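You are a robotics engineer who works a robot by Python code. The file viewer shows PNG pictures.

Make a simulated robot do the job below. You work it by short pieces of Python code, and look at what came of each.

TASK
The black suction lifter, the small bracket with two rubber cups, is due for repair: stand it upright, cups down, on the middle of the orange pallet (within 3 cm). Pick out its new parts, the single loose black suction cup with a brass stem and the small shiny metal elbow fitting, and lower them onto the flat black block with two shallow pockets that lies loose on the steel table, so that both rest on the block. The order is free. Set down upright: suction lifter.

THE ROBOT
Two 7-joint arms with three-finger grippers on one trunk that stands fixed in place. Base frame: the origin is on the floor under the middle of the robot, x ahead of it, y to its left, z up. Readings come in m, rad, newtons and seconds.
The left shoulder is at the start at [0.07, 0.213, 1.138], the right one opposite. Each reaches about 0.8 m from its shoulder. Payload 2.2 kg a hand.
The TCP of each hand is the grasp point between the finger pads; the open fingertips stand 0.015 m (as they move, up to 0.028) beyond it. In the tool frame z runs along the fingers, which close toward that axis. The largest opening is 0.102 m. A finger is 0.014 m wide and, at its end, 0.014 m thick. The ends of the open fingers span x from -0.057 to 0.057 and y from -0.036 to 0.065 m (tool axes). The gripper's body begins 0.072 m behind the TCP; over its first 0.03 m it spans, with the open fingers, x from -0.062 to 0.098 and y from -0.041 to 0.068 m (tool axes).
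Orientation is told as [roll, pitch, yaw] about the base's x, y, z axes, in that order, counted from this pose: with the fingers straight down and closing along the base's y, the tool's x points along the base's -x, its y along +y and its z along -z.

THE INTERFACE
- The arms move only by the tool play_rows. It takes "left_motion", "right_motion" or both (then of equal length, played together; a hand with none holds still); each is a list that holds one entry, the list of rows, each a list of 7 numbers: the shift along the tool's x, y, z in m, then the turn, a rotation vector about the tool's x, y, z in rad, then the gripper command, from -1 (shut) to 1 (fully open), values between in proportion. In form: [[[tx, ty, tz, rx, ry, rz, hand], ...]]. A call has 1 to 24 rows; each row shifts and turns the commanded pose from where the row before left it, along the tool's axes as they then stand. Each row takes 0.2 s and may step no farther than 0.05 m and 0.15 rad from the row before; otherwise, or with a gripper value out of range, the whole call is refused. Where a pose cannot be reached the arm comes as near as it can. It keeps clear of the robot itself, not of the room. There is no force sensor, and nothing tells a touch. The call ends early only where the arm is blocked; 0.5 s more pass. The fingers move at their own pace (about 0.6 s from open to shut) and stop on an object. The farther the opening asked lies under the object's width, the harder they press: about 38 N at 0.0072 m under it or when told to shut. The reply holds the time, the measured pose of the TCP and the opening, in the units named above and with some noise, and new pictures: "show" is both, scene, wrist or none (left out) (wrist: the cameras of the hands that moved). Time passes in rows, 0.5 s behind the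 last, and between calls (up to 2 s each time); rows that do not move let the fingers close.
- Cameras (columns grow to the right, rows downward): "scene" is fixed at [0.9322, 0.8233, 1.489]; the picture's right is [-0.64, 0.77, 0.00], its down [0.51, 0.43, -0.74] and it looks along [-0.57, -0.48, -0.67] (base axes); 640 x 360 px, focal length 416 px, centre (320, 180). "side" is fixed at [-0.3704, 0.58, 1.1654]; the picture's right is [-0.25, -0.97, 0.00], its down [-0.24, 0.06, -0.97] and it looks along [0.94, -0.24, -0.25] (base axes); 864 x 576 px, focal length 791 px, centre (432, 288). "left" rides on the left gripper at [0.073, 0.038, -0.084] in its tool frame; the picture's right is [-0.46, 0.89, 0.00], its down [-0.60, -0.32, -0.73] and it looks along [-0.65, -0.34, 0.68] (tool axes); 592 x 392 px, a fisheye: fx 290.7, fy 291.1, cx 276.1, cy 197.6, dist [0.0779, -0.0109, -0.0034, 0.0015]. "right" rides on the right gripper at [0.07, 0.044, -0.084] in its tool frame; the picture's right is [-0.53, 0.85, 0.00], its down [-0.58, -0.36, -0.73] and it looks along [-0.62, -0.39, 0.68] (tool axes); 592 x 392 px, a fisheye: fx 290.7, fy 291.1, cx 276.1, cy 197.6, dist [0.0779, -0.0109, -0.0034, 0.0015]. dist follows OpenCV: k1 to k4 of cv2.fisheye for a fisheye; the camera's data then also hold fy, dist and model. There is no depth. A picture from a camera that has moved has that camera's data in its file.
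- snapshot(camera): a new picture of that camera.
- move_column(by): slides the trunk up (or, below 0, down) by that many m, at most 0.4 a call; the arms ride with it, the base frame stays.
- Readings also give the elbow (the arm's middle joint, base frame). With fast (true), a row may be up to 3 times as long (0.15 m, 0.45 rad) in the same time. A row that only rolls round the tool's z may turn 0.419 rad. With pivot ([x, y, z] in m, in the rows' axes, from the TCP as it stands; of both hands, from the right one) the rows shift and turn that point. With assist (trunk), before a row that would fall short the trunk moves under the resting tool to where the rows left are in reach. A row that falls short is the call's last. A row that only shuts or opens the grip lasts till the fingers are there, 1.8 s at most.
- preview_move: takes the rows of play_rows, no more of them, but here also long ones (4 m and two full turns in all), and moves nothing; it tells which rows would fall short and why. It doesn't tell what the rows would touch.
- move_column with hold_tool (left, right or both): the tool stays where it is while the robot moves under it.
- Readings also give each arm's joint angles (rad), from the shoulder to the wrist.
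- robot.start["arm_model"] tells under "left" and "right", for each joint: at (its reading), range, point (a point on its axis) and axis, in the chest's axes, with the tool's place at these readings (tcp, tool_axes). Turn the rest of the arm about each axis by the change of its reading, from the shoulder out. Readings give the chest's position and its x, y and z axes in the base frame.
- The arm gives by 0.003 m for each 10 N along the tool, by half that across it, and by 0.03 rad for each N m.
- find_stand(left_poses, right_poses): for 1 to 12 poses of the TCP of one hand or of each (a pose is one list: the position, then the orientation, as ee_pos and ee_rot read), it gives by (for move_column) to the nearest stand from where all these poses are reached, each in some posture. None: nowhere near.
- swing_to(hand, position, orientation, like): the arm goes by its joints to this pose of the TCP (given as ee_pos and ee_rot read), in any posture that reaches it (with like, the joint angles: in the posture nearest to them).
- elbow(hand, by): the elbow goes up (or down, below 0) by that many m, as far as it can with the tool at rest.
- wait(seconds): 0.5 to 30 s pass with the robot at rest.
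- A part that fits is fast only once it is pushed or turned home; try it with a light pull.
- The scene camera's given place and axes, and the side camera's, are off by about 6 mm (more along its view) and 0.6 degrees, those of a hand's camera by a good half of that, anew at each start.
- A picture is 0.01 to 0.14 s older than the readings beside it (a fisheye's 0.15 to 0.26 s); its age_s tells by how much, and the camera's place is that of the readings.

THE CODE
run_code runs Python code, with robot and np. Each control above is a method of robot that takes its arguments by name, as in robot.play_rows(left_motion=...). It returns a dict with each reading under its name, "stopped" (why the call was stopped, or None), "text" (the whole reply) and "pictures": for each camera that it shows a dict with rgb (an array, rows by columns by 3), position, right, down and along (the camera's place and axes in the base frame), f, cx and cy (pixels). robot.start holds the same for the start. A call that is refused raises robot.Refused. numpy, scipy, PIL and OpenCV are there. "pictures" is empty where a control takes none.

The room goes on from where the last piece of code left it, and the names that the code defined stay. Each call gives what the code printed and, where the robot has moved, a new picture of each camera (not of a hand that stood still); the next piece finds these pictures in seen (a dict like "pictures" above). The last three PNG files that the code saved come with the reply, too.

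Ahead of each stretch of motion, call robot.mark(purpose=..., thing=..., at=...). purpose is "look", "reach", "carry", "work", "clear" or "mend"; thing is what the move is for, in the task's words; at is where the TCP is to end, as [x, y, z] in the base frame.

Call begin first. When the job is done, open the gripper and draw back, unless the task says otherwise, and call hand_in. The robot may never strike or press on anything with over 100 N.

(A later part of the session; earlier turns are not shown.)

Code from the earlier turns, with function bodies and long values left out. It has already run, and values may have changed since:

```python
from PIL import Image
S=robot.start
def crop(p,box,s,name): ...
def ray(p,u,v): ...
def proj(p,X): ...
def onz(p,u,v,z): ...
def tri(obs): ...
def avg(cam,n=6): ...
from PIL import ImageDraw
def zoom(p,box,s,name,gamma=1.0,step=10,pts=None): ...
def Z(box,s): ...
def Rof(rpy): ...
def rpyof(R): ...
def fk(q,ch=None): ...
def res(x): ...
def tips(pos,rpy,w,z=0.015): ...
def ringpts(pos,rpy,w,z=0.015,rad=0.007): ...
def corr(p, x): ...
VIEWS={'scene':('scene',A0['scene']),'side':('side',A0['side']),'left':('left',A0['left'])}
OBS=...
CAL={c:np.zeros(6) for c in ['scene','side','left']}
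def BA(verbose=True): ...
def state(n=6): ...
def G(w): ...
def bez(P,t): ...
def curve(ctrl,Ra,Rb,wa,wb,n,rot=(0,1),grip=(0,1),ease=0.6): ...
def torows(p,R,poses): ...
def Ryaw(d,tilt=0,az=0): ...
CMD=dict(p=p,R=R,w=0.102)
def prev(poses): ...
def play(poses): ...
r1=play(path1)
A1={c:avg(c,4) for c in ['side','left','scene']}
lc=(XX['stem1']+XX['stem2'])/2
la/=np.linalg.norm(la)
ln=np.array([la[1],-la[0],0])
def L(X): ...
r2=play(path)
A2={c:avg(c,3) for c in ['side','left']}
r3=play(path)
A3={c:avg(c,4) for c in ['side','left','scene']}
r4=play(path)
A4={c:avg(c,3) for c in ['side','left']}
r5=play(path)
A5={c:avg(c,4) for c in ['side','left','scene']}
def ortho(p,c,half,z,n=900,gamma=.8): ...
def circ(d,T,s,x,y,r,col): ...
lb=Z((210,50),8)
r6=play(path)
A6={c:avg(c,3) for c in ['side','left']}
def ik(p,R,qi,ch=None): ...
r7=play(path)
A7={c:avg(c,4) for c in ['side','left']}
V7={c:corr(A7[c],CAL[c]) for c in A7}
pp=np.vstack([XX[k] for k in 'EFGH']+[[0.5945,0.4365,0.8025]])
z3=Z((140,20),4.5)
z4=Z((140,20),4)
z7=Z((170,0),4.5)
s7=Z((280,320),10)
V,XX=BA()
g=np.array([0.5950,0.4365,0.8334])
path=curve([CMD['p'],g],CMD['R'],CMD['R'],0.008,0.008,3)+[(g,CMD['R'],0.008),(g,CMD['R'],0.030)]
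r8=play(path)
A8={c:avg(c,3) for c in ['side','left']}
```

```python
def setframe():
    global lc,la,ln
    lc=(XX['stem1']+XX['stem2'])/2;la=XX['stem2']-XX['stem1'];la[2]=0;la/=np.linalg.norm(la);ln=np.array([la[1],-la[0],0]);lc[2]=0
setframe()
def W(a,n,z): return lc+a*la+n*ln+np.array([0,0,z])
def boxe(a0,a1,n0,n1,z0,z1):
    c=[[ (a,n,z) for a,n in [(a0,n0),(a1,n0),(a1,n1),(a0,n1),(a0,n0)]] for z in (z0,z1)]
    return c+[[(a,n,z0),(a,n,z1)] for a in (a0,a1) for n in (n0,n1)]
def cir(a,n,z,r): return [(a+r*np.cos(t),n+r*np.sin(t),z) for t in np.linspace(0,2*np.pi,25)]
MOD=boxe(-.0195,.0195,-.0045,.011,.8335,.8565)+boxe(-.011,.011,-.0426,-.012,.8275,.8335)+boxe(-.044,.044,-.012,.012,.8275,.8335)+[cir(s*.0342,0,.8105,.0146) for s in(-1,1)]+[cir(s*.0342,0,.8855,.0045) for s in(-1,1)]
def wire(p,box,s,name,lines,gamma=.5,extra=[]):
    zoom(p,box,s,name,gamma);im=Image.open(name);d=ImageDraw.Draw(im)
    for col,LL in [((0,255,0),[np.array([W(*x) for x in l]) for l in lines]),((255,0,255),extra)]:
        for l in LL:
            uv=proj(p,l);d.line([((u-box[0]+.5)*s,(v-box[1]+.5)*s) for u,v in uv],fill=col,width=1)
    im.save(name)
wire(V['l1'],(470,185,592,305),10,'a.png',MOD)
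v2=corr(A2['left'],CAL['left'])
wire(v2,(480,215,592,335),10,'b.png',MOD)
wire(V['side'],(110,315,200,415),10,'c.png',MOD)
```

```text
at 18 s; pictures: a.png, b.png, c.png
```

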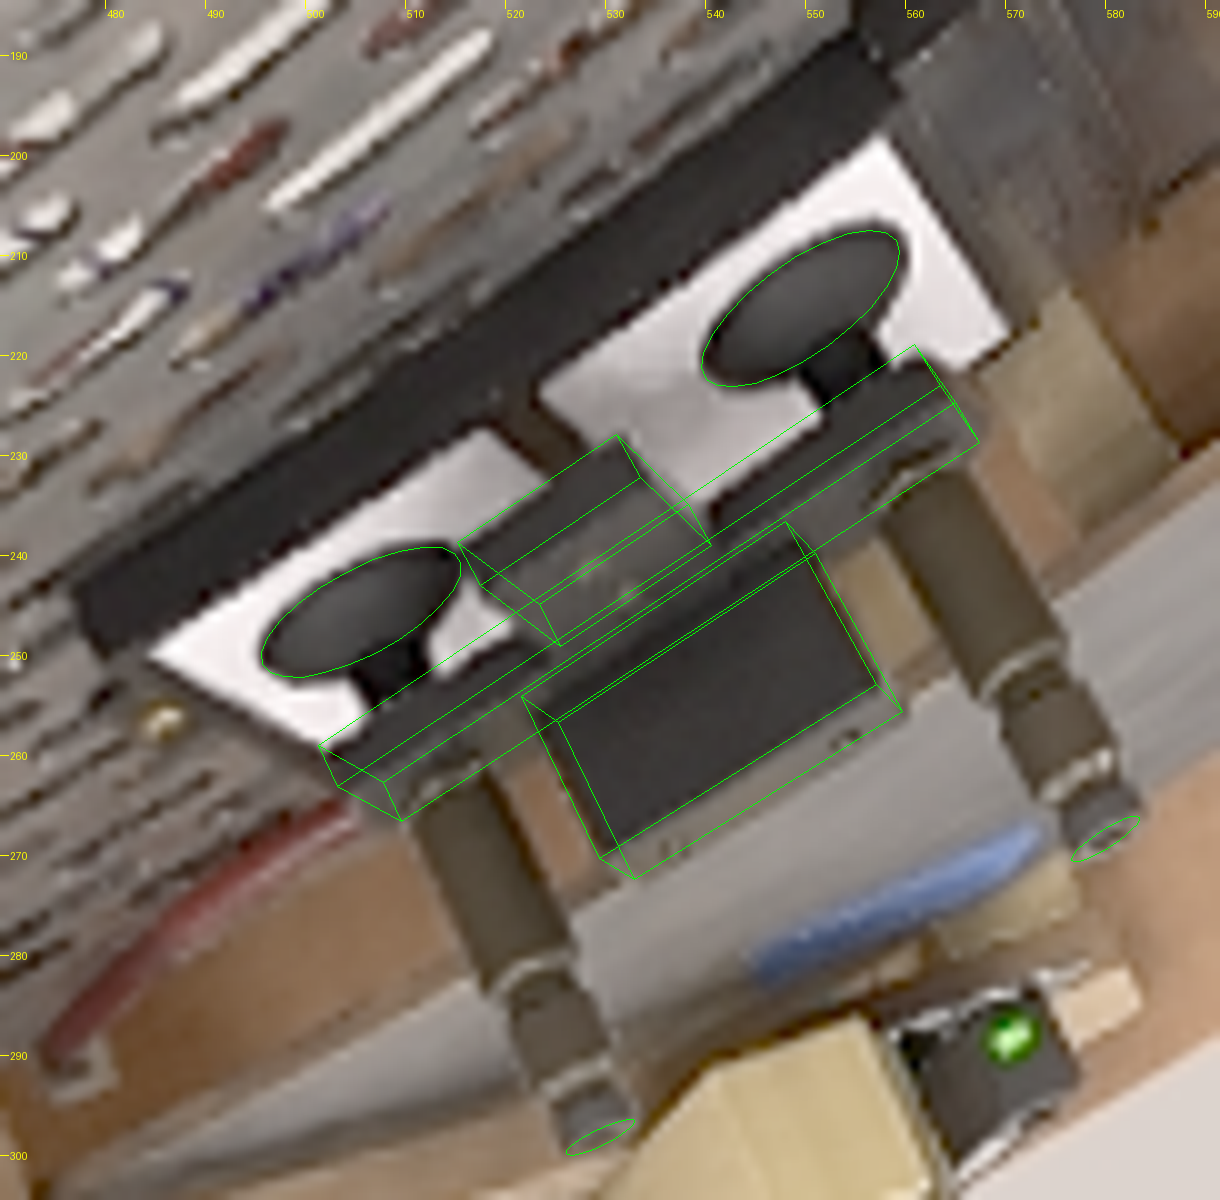

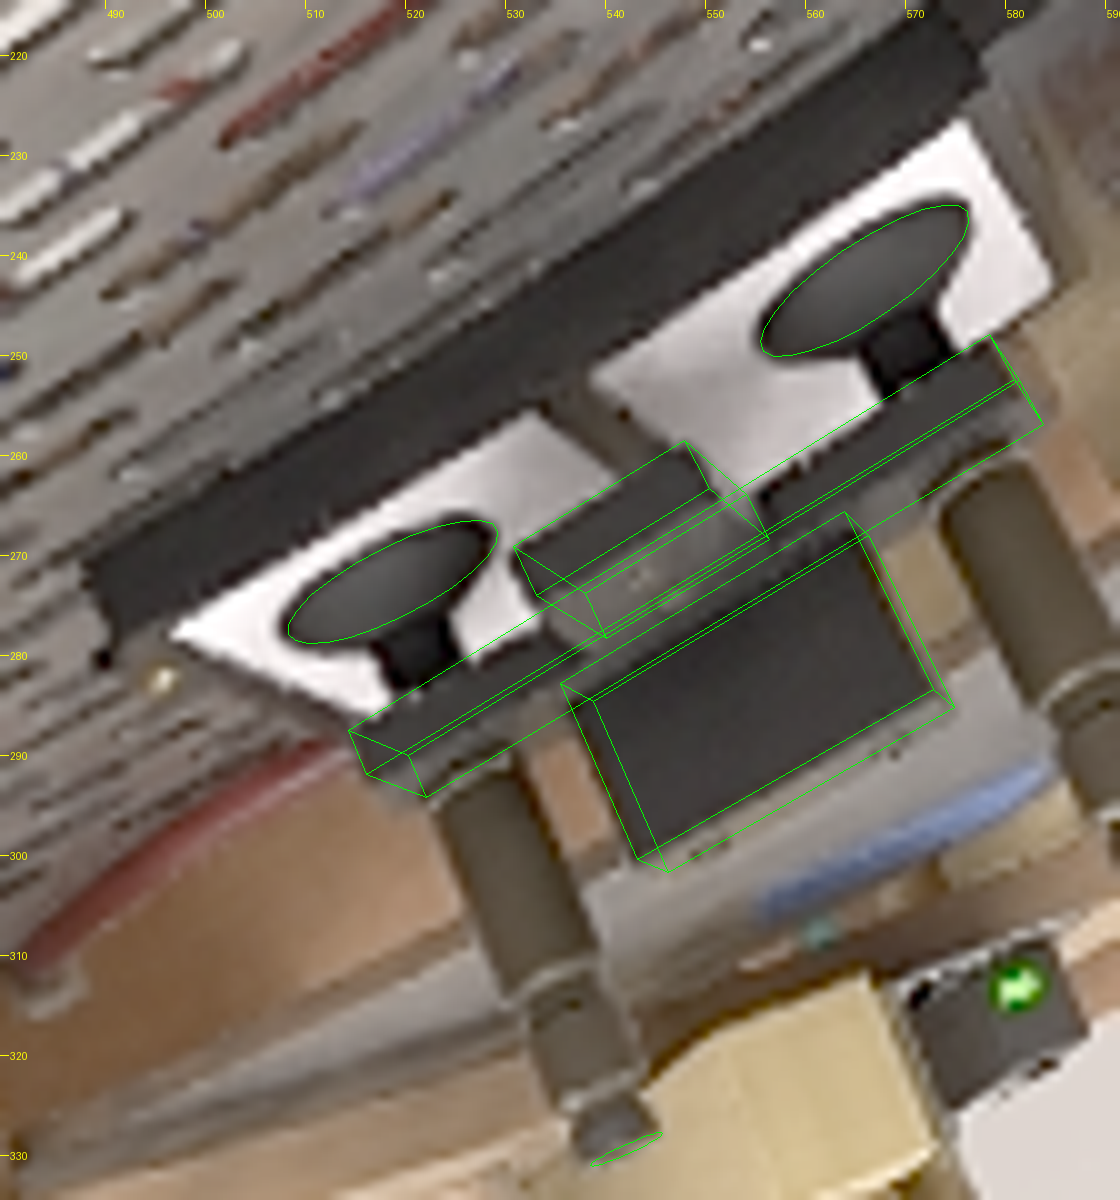

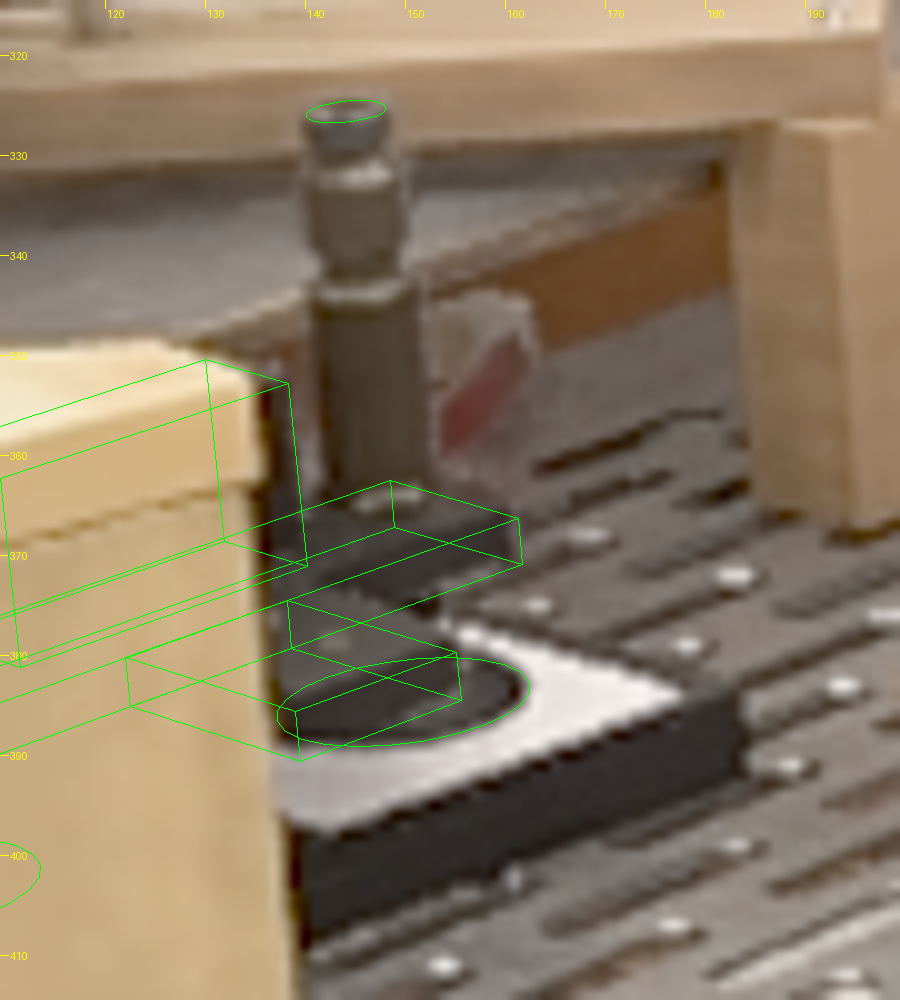

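```python
azl=np.degrees(np.arctan2(ln[1],ln[0]));TH=47
def grasp_pose(Q=(-0.011,0.8283),Pp=(0.0115,0.8565),delta=0.006,a0=0.0,th=TH):
    u=np.array([np.cos(np.radians(th)),np.sin(np.radians(th))]);t=np.array([u[1],-u[0]]);Q=np.array(Q);Pp=np.array(Pp)
    e=(Pp-Q)@u;r=(e+.014)/1.5;c=Q+u*(-.007+r/2)+t*(delta-0.0268)
    return W(a0,c[0],c[1]),Ryaw(azl-90,th,azl),2*(r-.007)
gp,Rg,wg=grasp_pose();print(gp,wg,Rg.round(3))
a=CMD['p'];h=gp-0.045*Rg[:,2]
path=curve([a,a+[0,0,.085],[0.55,0.53,0.93],h-0.06*Rg[:,2],h],CMD['R'],Rg,0.030,0.066,16,rot=(.08,.92),grip=(.25,.7))
print(np.round([q[0] for q in path],3));prev(path+[(gp,Rg,.066)])
qq=np.array(r8['left_joint angles'])
for p_,R_,w_ in path:
    qq,e=ik(p_,R_,qq);J=fk(qq)[2];print(qq.round(2),round(e,4),J[3].round(2),J[5].round(3),(p_+R_@[0.085,0.045,-0.09]).round(3))
```

```text
[0.54672653 0.70189236 0.84954779] 0.05262551664942243 [[-0.675  0.503  0.54 ]
 [ 0.738  0.46   0.493]
 [ 0.     0.731 -0.682]]
[[0.595 0.437 0.843]
 [0.594 0.44  0.857]
 [0.59  0.446 0.872]
 [0.585 0.458 0.887]
 [0.577 0.475 0.899]
 [0.567 0.495 0.907]
 [0.558 0.517 0.913]
 [0.548 0.54  0.916]
 [0.538 0.563 0.917]
 [0.529 0.586 0.915]
 [0.522 0.608 0.913]
 [0.517 0.629 0.908]
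 [0.514 0.648 0.902]
 [0.515 0.663 0.895]
 [0.518 0.674 0.887]
 [0.522 0.68  0.88 ]]
n 17 max step 0.045 0.1
every row is in reach
[1.54 0.17 2.04 0.53 1.17 1.32 2.31] 0.0 [0.36 0.29 1.12] [0.595 0.437 1.057] [0.519 0.496 0.933]
[1.58 0.16 2.04 0.57 1.17 1.33 2.29] 0.0 [0.36 0.29 1.13] [0.594 0.44  1.07 ] [0.518 0.499 0.947]
[1.63 0.1  2.02 0.73 1.16 1.27 2.17] 0.0 [0.37 0.27 1.14] [0.585 0.437 1.085] [0.514 0.504 0.963]
[1.68 0.04 2.01 0.87 1.17 1.2  2.05] 0.0 [0.37 0.25 1.16] [0.572 0.438 1.099] [0.509 0.515 0.978]
[1.73 0.01 2.   1.   1.18 1.12 1.91] 0.0 [0.37 0.24 1.17] [0.556 0.442 1.109] [0.501 0.529 0.991]
[ 1.76 -0.01  2.    1.12  1.21  1.03  1.76] 0.0 [0.37 0.24 1.18] [0.537 0.45  1.114] [0.491 0.548 1.   ]
[ 1.79 -0.02  2.01  1.22  1.26  0.92  1.6 ] 0.0 [0.37 0.23 1.19] [0.516 0.46  1.114] [0.48  0.567 1.007]
[ 1.82 -0.    2.03  1.3   1.33  0.81  1.41] 0.0 [0.37 0.24 1.2 ] [0.495 0.471 1.111] [0.47  0.588 1.01 ]
[1.85 0.03 2.07 1.37 1.43 0.71 1.19] 0.0 [0.36 0.25 1.21] [0.473 0.485 1.104] [0.459 0.61  1.011]
[1.87 0.08 2.1  1.41 1.57 0.62 0.94] 0.0 [0.36 0.26 1.21] [0.453 0.499 1.095] [0.45  0.631 1.01 ]
[1.86 0.12 2.11 1.44 1.77 0.59 0.66] 0.0 [0.36 0.27 1.21] [0.434 0.515 1.083] [0.442 0.652 1.008]
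[1.82 0.16 2.09 1.44 1.98 0.61 0.43] 0.0 [0.36 0.29 1.19] [0.419 0.53  1.07 ] [0.435 0.671 1.003]
[1.76 0.2  2.07 1.42 2.15 0.65 0.26] 0.0 [0.36 0.3  1.18] [0.406 0.545 1.055] [0.432 0.688 0.997]
[1.7  0.24 2.06 1.37 2.27 0.68 0.16] 0.0 [0.36 0.31 1.16] [0.399 0.558 1.04 ] [0.431 0.702 0.989]
[1.67 0.28 2.07 1.3  2.25 0.66 0.18] 0.0 [0.35 0.32 1.15] [0.403 0.568 1.032] [0.435 0.713 0.981]
[1.65 0.3  2.08 1.24 2.24 0.64 0.21] 0.0 [0.35 0.33 1.15] [0.407 0.574 1.026] [0.439 0.719 0.975]
at 18 s; pictures: scene, side
```

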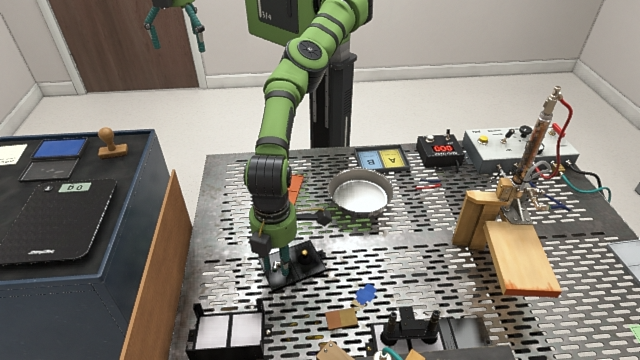

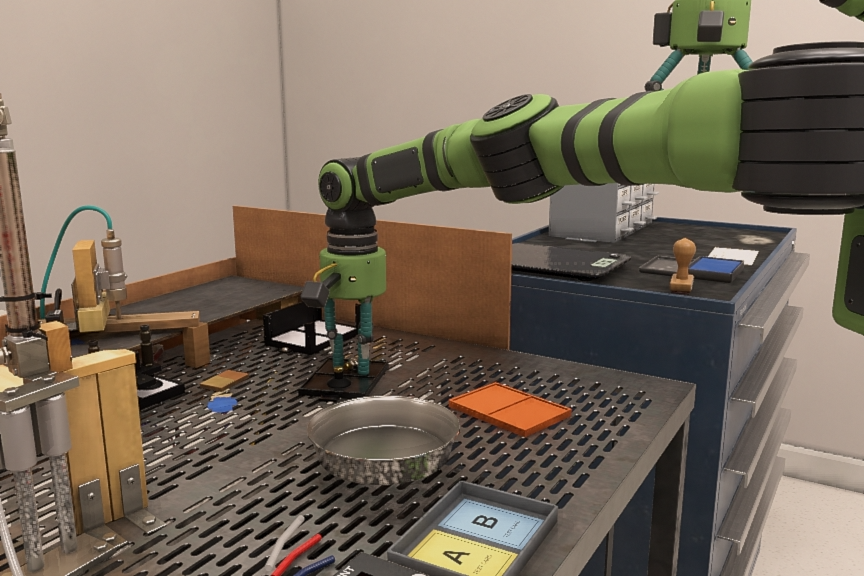

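```python
robot.mark(purpose='reach',thing='black suction lifter',at=np.round(gp,4).tolist())
r9=play(path)
A9={c:avg(c,5) for c in ['side','left','scene']}
V9={c:corr(A9[c],CAL[c]) for c in A9}
def fing(p,R,w,ext):
    o=[];r=w/2+.007
    for a in np.radians([90,210,330]):
        b=np.linspace(0,2*np.pi,20)
        o.append(np.array([p+R@[r*np.cos(a)+.007*np.cos(x),r*np.sin(a)+.007*np.sin(x),ext] for x in b]))
    return o
F9=fing(np.array(r9['left_ee_pos']),Rof(r9['left_ee_rot']),0.066,0.0252)
wire(V9['left'],(150,0,430,260),4.5,'a.png',MOD,extra=F9)
wire(V9['scene'],(350,250,480,360),9,'b.png',MOD,extra=F9)
wire(V9['side'],(100,280,240,420),8,'c.png',MOD,extra=F9)
```

```text
t: 22.2
left_ee_pos: [0.5234, 0.6791, 0.8818]
left_ee_rot: [0.825, 0.004, -0.833]
left_gripper_width: 0.0639
left_joint angles: [1.756, 0.36, 2.208, 1.241, 2.175, 0.545, 0.086]
left_elbow: [0.3419, 0.343, 1.1674]
right_ee_pos: [0.4559, 0.0482, 1.1278]
right_ee_rot: [0.0, 0.0, 0.0]
right_gripper_width: 0.0997
right_joint angles: [1.862, 0.012, -1.25, 1.22, -1.393, 1.965, -1.85]
right_elbow: [0.3573, -0.1888, 1.2272]
left joints allow a turn about the tool's z of: [4.014, -3.316]
trunk travel left (down, up): [-0.675, 0.265]
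chest position: [0.0002, -0.0001, 1.1344]
chest axes: [[1.0, 0.0, 0.0], [0.0, 1.0, 0.0001], [0.0, -0.0001, 1.0]]
aim [0.5224 0.6797 0.8802] [ 0.82  0.   -0.83]
at 22 s; pictures: scene, left, side, a.png, b.png, c.png
```

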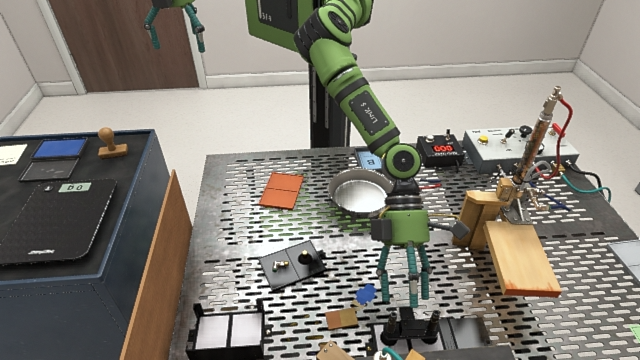

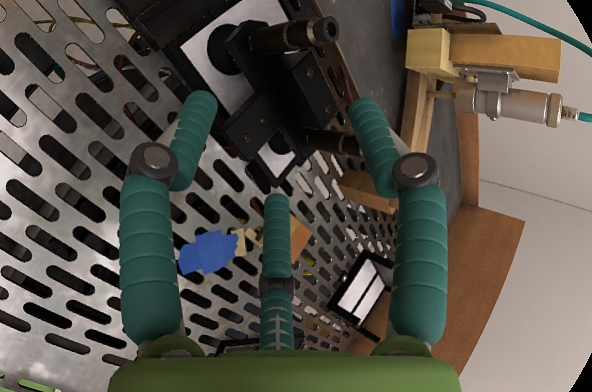

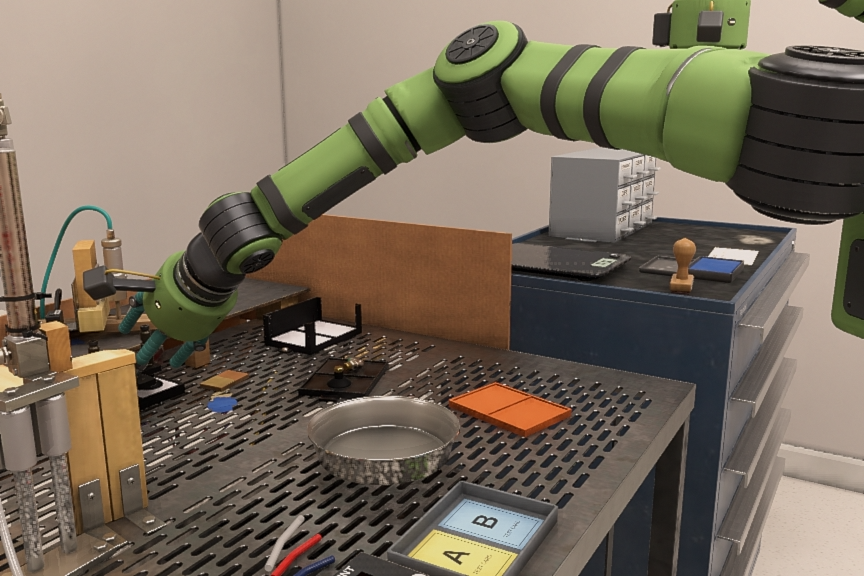

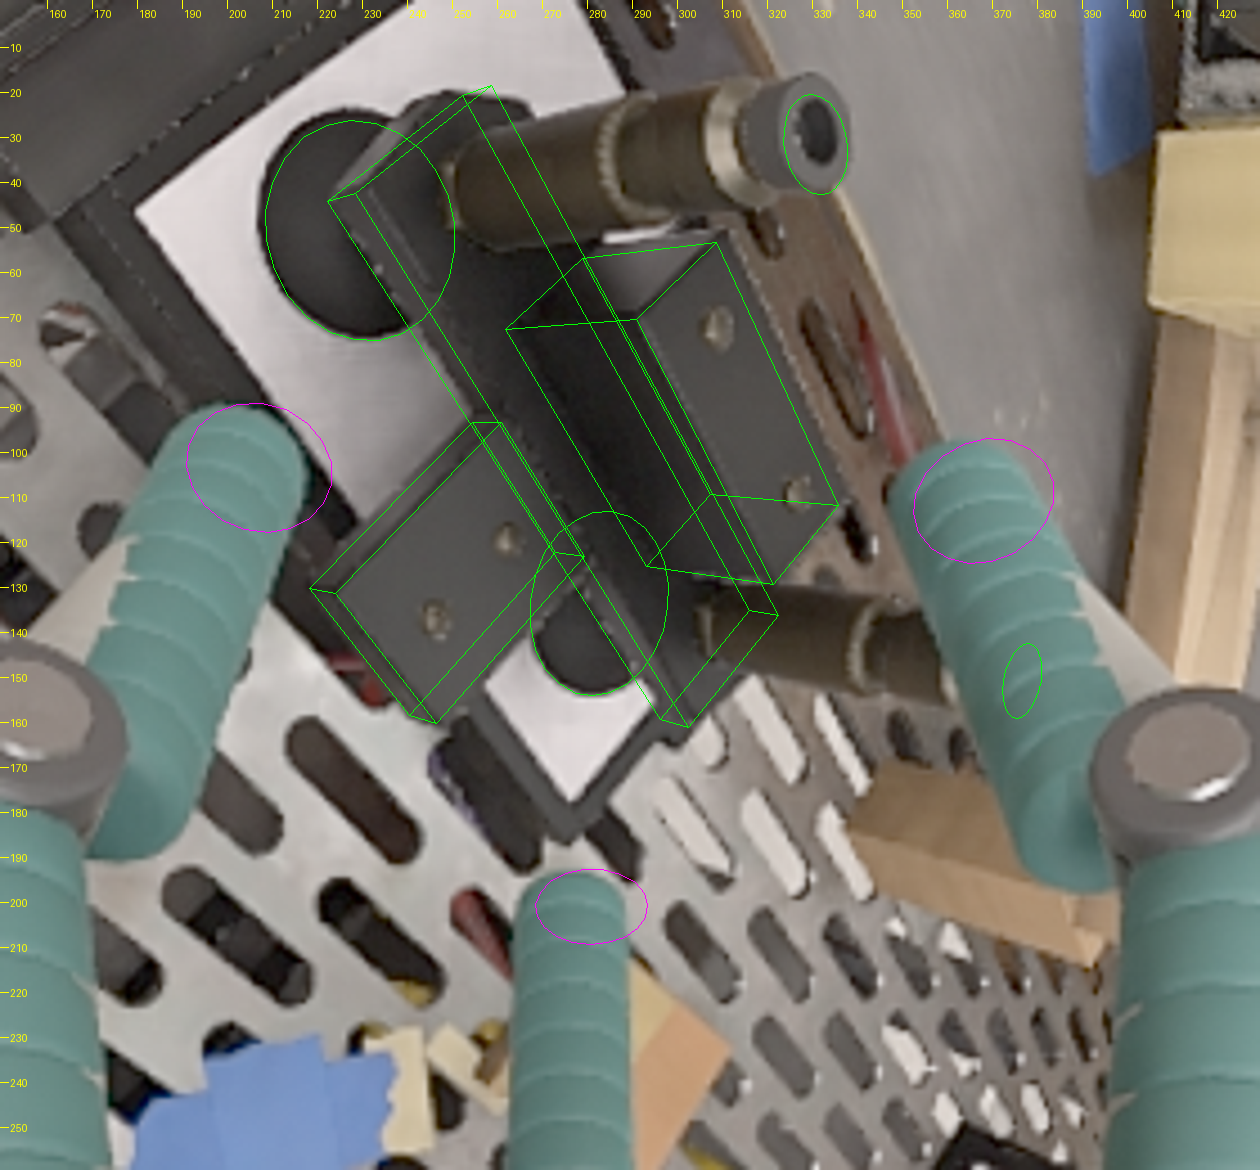

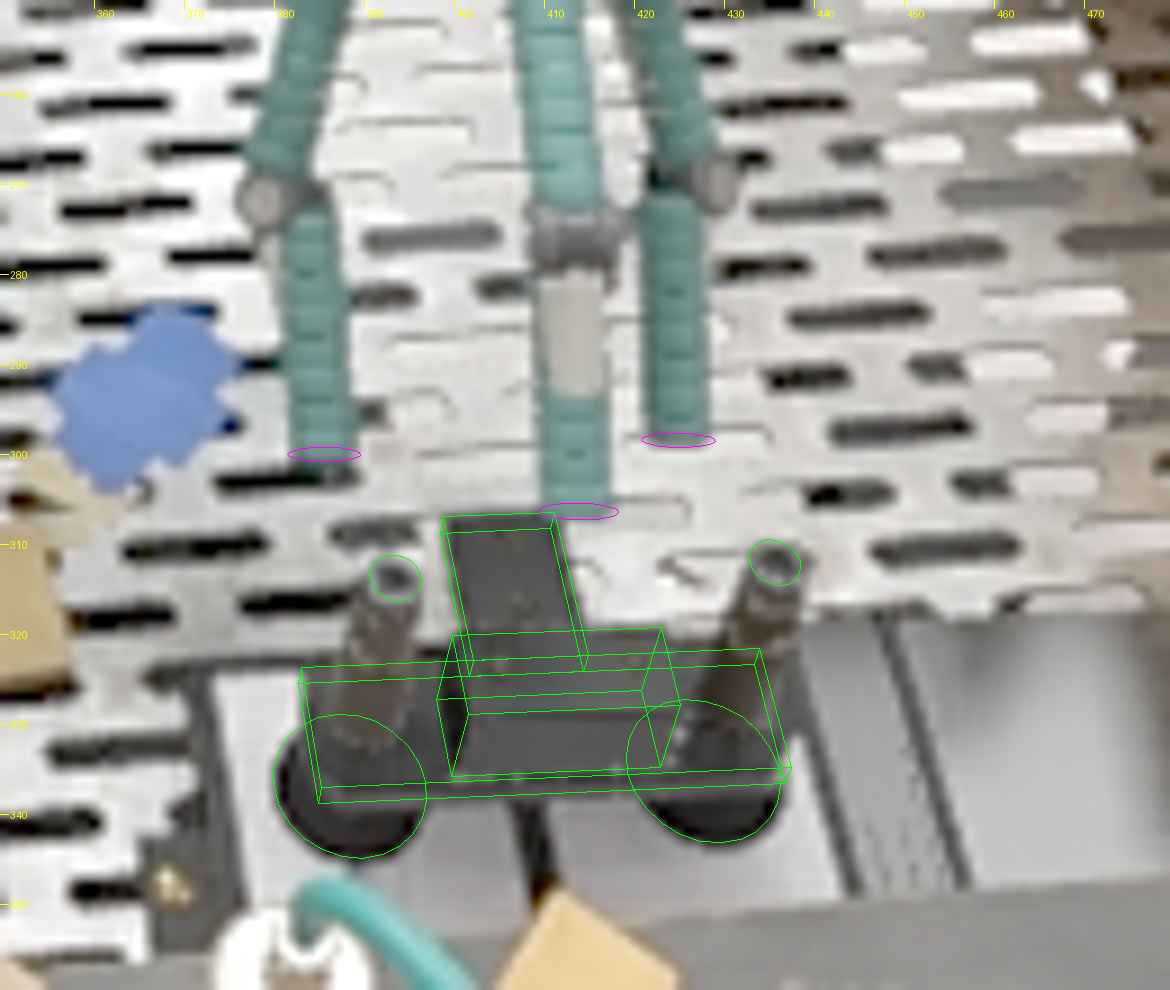

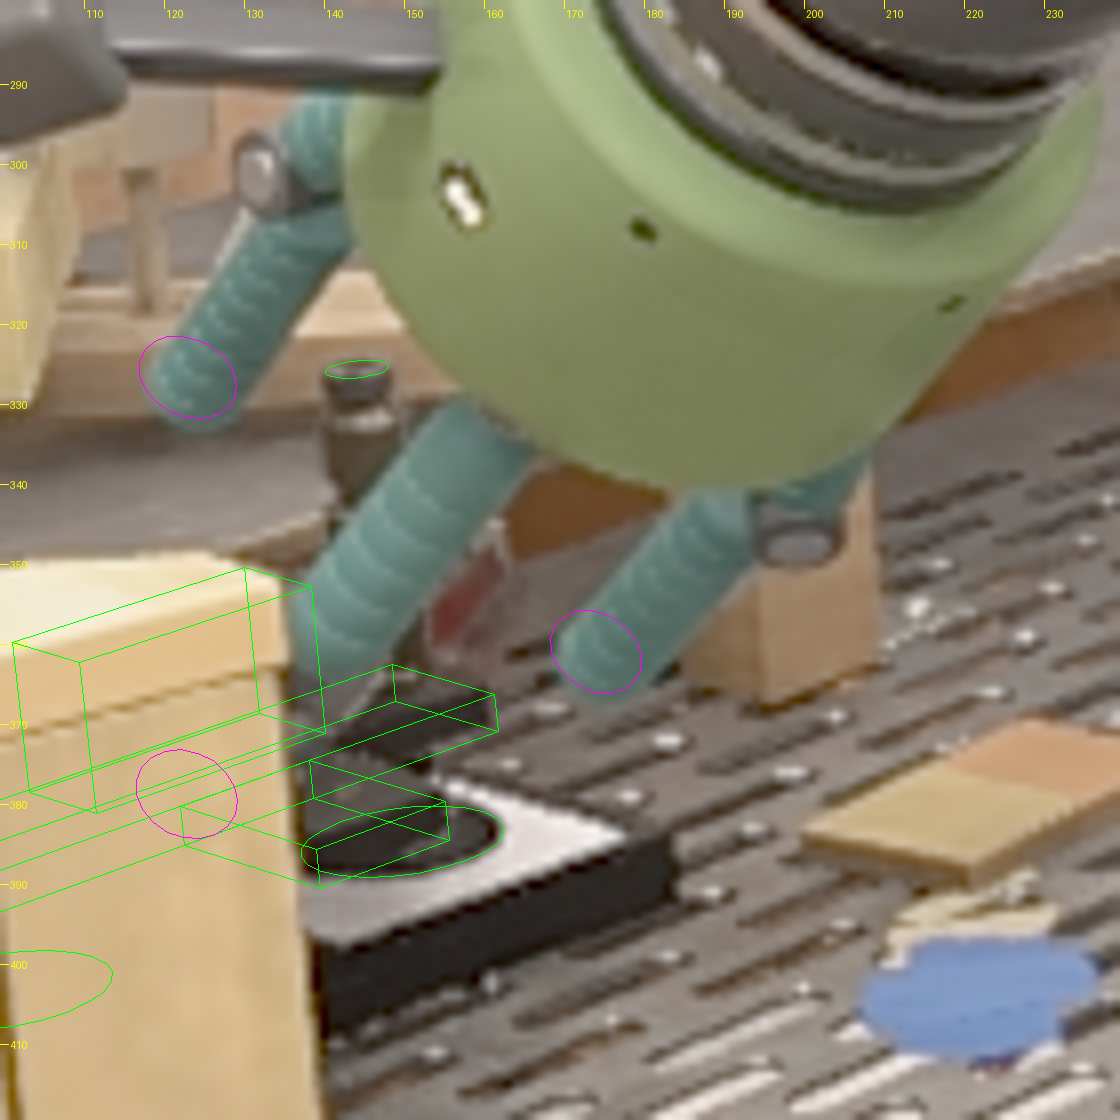

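```python
def camB(p): 
    B=np.array([p['right'],p['down'],p['along']]).T;U,_,Vt=np.linalg.svd(B);return U@Vt
Ts=[];Rs=[]
for r in [S]:
    p=r['pictures']['left'];R=Rof(r['left_ee_rot']);Ts.append(R.T@(p['position']-np.array(r['left_ee_pos'])));Rs.append(R.T@camB(p))
Tc,Rc=Ts[0],Rs[0];print(Tc)
def tcp_from(p): R=camB(p)@Rc.T;return p['position']-R@Tc,R
for A,r in [(A1,r1),(A2,r2),(A3,r3),(A4,r4),(A5,r5),(A6,r6),(A7,r7),(A8,r8),(A9,r9)]:
    p,R=tcp_from(A['left']);print(p.round(4),rpyof(R).round(3),(p-r['left_ee_pos']).round(4))
VIEWS['l9']=('left',A9['left']);z9=Z((150,0),4.5)
OBS['stem2']['l9']=(*z9(815,130),1)
OBS['bs2']['l9']=(*z9(717,325),1);OBS['bs1']['l9']=(*z9(797,492),1)
OBS['ts1']['l9']=(*z9(436,620),1);OBS['ts2']['l9']=(*z9(509,540),1)
OBS['white']['l9']=z9(572,805)
V,XX=BA(False);setframe()
print(lc,ln)
for k in ['stem1','stem2','bs1','bs2','ts1','ts2','tabL','tabR','blkFL','blkFR','white']:print(k,L(XX[k]),{v:np.round(proj(V[v],XX[k])-uv[:2],1).tolist() for v,uv in OBS[k].items()})
q=dict(A9['left']);q['rgb']=np.clip((q['rgb']-3)*3.5,0,255)
zoom(q,(200,10,350,190),7,'a.png',0.7)
```

```text
[ 0.07347703  0.03847358 -0.08457352]
[0.3168 0.4673 0.8884] [ 0.003 -0.     0.174] [-0.0009 -0.0003 -0.0008]
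[0.3157 0.4664 0.8499] [0.002 0.    0.173] [-0.0015 -0.0005 -0.0016]
[0.5447 0.4654 0.8555] [ 0.001 -0.002  0.175] [-0.0008 -0.     -0.0007]
[0.5463 0.467  0.8405] [-0.001 -0.001  0.174] [-0.0014  0.0015 -0.0003]
[0.3623 0.4232 0.8691] [-0.    -0.001  0.071] [ 0.      0.0007 -0.002 ]
[0.3623 0.4264 0.8413] [-0.001 -0.001  0.074] [-0.0012 -0.0016 -0.0006]
[0.5942 0.4355 0.8477] [ 0.002 -0.    -0.176] [-0.0002 -0.0009  0.0003]
[0.5944 0.4363 0.8329] [-0.    -0.001 -0.176] [-0.0011 -0.0006 -0.0012]
[0.5217 0.6798 0.8801] [ 0.822  0.002 -0.834] [-0.0017  0.0007 -0.0017]
[0.56120021 0.71550585 0.        ] [0.73750367 0.67534313 0.        ]
stem1 [-0.0345 -0.      0.8859] {'scene': [0.4, 0.0], 'side': [0.0, 0.1], 'l1': [-0.2, 0.2]}
stem2 [ 0.0345 -0.      0.8857] {'scene': [-0.0, -0.1], 'side': [-0.4, 0.4], 'l1': [0.3, -0.1], 'l9': [0.4, 0.7]}
bs1 [-0.0121  0.003   0.8584] {'scene': [0.3, 0.3], 'l1': [0.1, 0.1], 'l9': [-0.1, 0.5]}
bs2 [0.0123 0.0034 0.8581] {'scene': [-0.0, 0.1], 'l1': [0.0, 0.3], 'l9': [-0.4, -0.0]}
ts1 [ 0.     -0.0363  0.837 ] {'scene': [0.0, -0.2], 'l1': [0.0, -0.3], 'l9': [0.4, 0.1]}
ts2 [ 1.000e-04 -2.200e-02  8.361e-01] {'scene': [0.2, -0.1], 'l1': [-0.4, 0.3], 'l9': [-0.3, -0.4]}
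tabL [-0.0111 -0.0424  0.8332] {'scene': [-0.3, -0.0], 'l1': [0.2, -0.1]}
tabR [ 0.0111 -0.0425  0.8335] {'scene': [0.0, -0.0], 'l1': [-0.0, 0.0]}
blkFL [-0.019  -0.0041  0.8567] {'scene': [0.0, 0.0], 'l1': [-0.0, 0.0]}
blkFR [ 0.0199 -0.0038  0.8568] {'scene': [-0.1, 0.0], 'l1': [0.0, -0.0]}
white [-0.0566 -0.0245  0.8096] {'scene': [0.4, 0.2], 'l1': [-0.2, 0.2], 'side': [0.3, -0.2], 'l9': [-0.2, -0.2]}
at 22 s; pictures: a.png
```

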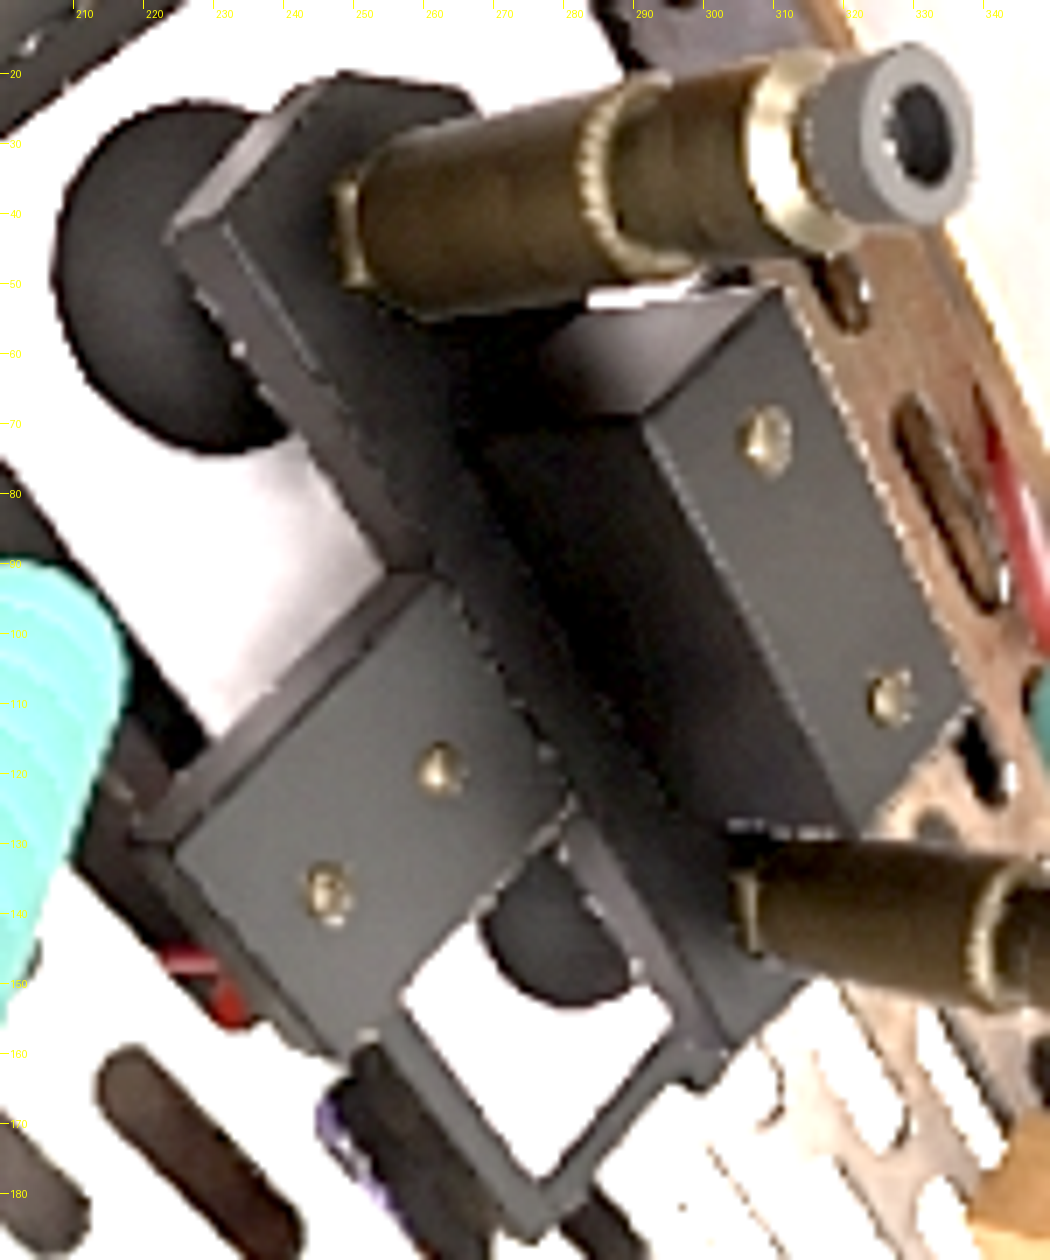

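```python
zz=Z((200,10),7)
for a in [(643,415),(785,288),(975,705),(860,835)]:print('blk',L(onz(V['l9'],*zz(*a),0.8567)))
for a in [(220,220),(435,570),(725,1050),(578,812),(172,850)]:print('bartop',L(onz(V['l9'],*zz(*a),0.8338)))
for a in [(170,240),(385,575),(670,1020),(555,845)]:print('barbot',L(onz(V['l9'],*zz(*a),0.8280)),L(onz(V['l9'],*zz(*a),0.8290)))
# bar front-bottom edge from the low view l1: intersect with plane n=-0.0115
def onn(p,u,v,n):
    o,d=ray(p,u,v);return o+d*((n-(o-lc)@ln)/(d@ln))
z1=Z((470,185),10)
for a in [(708,507),(860,397),(430,680),(500,642)]:print('l1 bot',L(onn(V['l1'],*z1(*a),-0.0115)))
azl=np.degrees(np.arctan2(ln[1],ln[0]))
for dl in [0.005,0.006]:
    gp,Rg,wg=grasp_pose(Q=(-0.0115,0.8283),Pp=(0.0115,0.8567),delta=dl);print(gp,wg)
    for w,ext in [(0.064,0.0255),(wg,0.0268)]:
        F=fing(gp,Rg,w,ext);print(w,[L(f[np.argmin(f[:,2])]) for f in F])
```

```text
blk [ 0.0195 -0.0044  0.8567]
blk [0.0189 0.0132 0.8567]
blk [-0.021   0.013   0.8567]
blk [-0.0202 -0.0044  0.8567]
bartop [ 0.0432 -0.0109  0.8338]
bartop [ 0.0113 -0.0114  0.8338]
bartop [-0.0438 -0.0117  0.8338]
bartop [-0.0139 -0.012   0.8338]
bartop [ 0.0107 -0.043   0.8338]
barbot [ 0.0432 -0.0118  0.828 ] [ 0.0434 -0.0124  0.829 ]
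barbot [ 0.0114 -0.0121  0.828 ] [ 0.0119 -0.0127  0.829 ]
barbot [-0.0412 -0.0117  0.828 ] [-0.0403 -0.0123  0.829 ]
barbot [-0.0183 -0.0122  0.828 ] [-0.0176 -0.0128  0.829 ]
l1 bot [ 0.0126 -0.0115  0.8292]
l1 bot [ 0.035  -0.0115  0.8288]
l1 bot [-0.0278 -0.0115  0.828 ]
l1 bot [-0.0177 -0.0115  0.8288]
[0.54589915 0.70149444 0.85034858] 0.05327520987656252
0.064 [array([-6.000e-04,  1.970e-02,  8.564e-01]), array([-0.0344, -0.0202,  0.8136]), array([ 0.0332, -0.0202,  0.8136])]
0.05327520987656252 [array([-6.000e-04,  1.700e-02,  8.516e-01]), array([-0.0297, -0.0174,  0.8147]), array([ 0.0286, -0.0174,  0.8147])]
[0.54643853 0.70198835 0.84966658] 0.05327520987656252
0.064 [array([-6.000e-04,  2.050e-02,  8.557e-01]), array([-0.0344, -0.0194,  0.8129]), array([ 0.0332, -0.0194,  0.8129])]
0.05327520987656252 [array([-6.000e-04,  1.780e-02,  8.509e-01]), array([-0.0297, -0.0166,  0.814 ]), array([ 0.0286, -0.0166,  0.814 ])]
at 22 s; pictures: none, as the robot has not moved
```

```python
gp,Rg,wg=grasp_pose(Q=(-0.0118,0.8284),Pp=(0.013,0.8567),delta=0.0065,a0=0.0);print(gp,wg)
robot.mark(purpose='reach',thing='black suction lifter',at=np.round(gp,4).tolist())
path=curve([CMD['p'],gp-0.025*Rg[:,2],gp],CMD['R'],Rg,0.066,0.066,5)+[(gp,Rg,0.066),(gp,Rg,0.045)]
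r10=play(path)
A10={c:avg(c,4) for c in ['side','left','scene']}
V10={c:corr(A10[c],CAL[c]) for c in A10}
print(tcp_from(A10['left'])[0])
q=dict(V10['left']);q['rgb']=np.clip((q['rgb']-3)*2.2,0,255)
wire(q,(150,20,430,280),4.5,'a.png',MOD,gamma=.7)
wire(V10['scene'],(350,270,480,360),9,'b.png',MOD)
wire(V10['side'],(100,300,220,420),8,'c.png',MOD)
```

```text
[0.54668052 0.70220995 0.84970702] 0.054814492113829966
t: 24.2
left_ee_pos: [0.5458, 0.702, 0.8515]
left_ee_rot: [0.826, 0.003, -0.833]
left_gripper_width: 0.0521
left_joint angles: [1.557, 0.449, 2.199, 0.92, 2.065, 0.497, 0.361]
left_elbow: [0.3324, 0.3633, 1.1181]
right_ee_pos: [0.4556, 0.048, 1.128]
right_ee_rot: [0.002, 0.0, 0.0]
right_gripper_width: 0.0997
right_joint angles: [1.854, 0.016, -1.251, 1.23, -1.396, 1.96, -1.847]
right_elbow: [0.3574, -0.1925, 1.2298]
left joints allow a turn about the tool's z of: [4.189, -2.793]
trunk travel left (down, up): [-0.675, 0.265]
chest position: [-0.0006, -0.0004, 1.1383]
chest axes: [[1.0, 0.0, 0.0003], [0.0, 1.0, 0.0004], [-0.0003, -0.0004, 1.0]]
aim [0.5467 0.7022 0.8497] [ 0.82   0.    -0.829]
[0.54657892 0.70162759 0.8508409 ]
at 24 s; pictures: scene, left, side, a.png, b.png, c.png
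```

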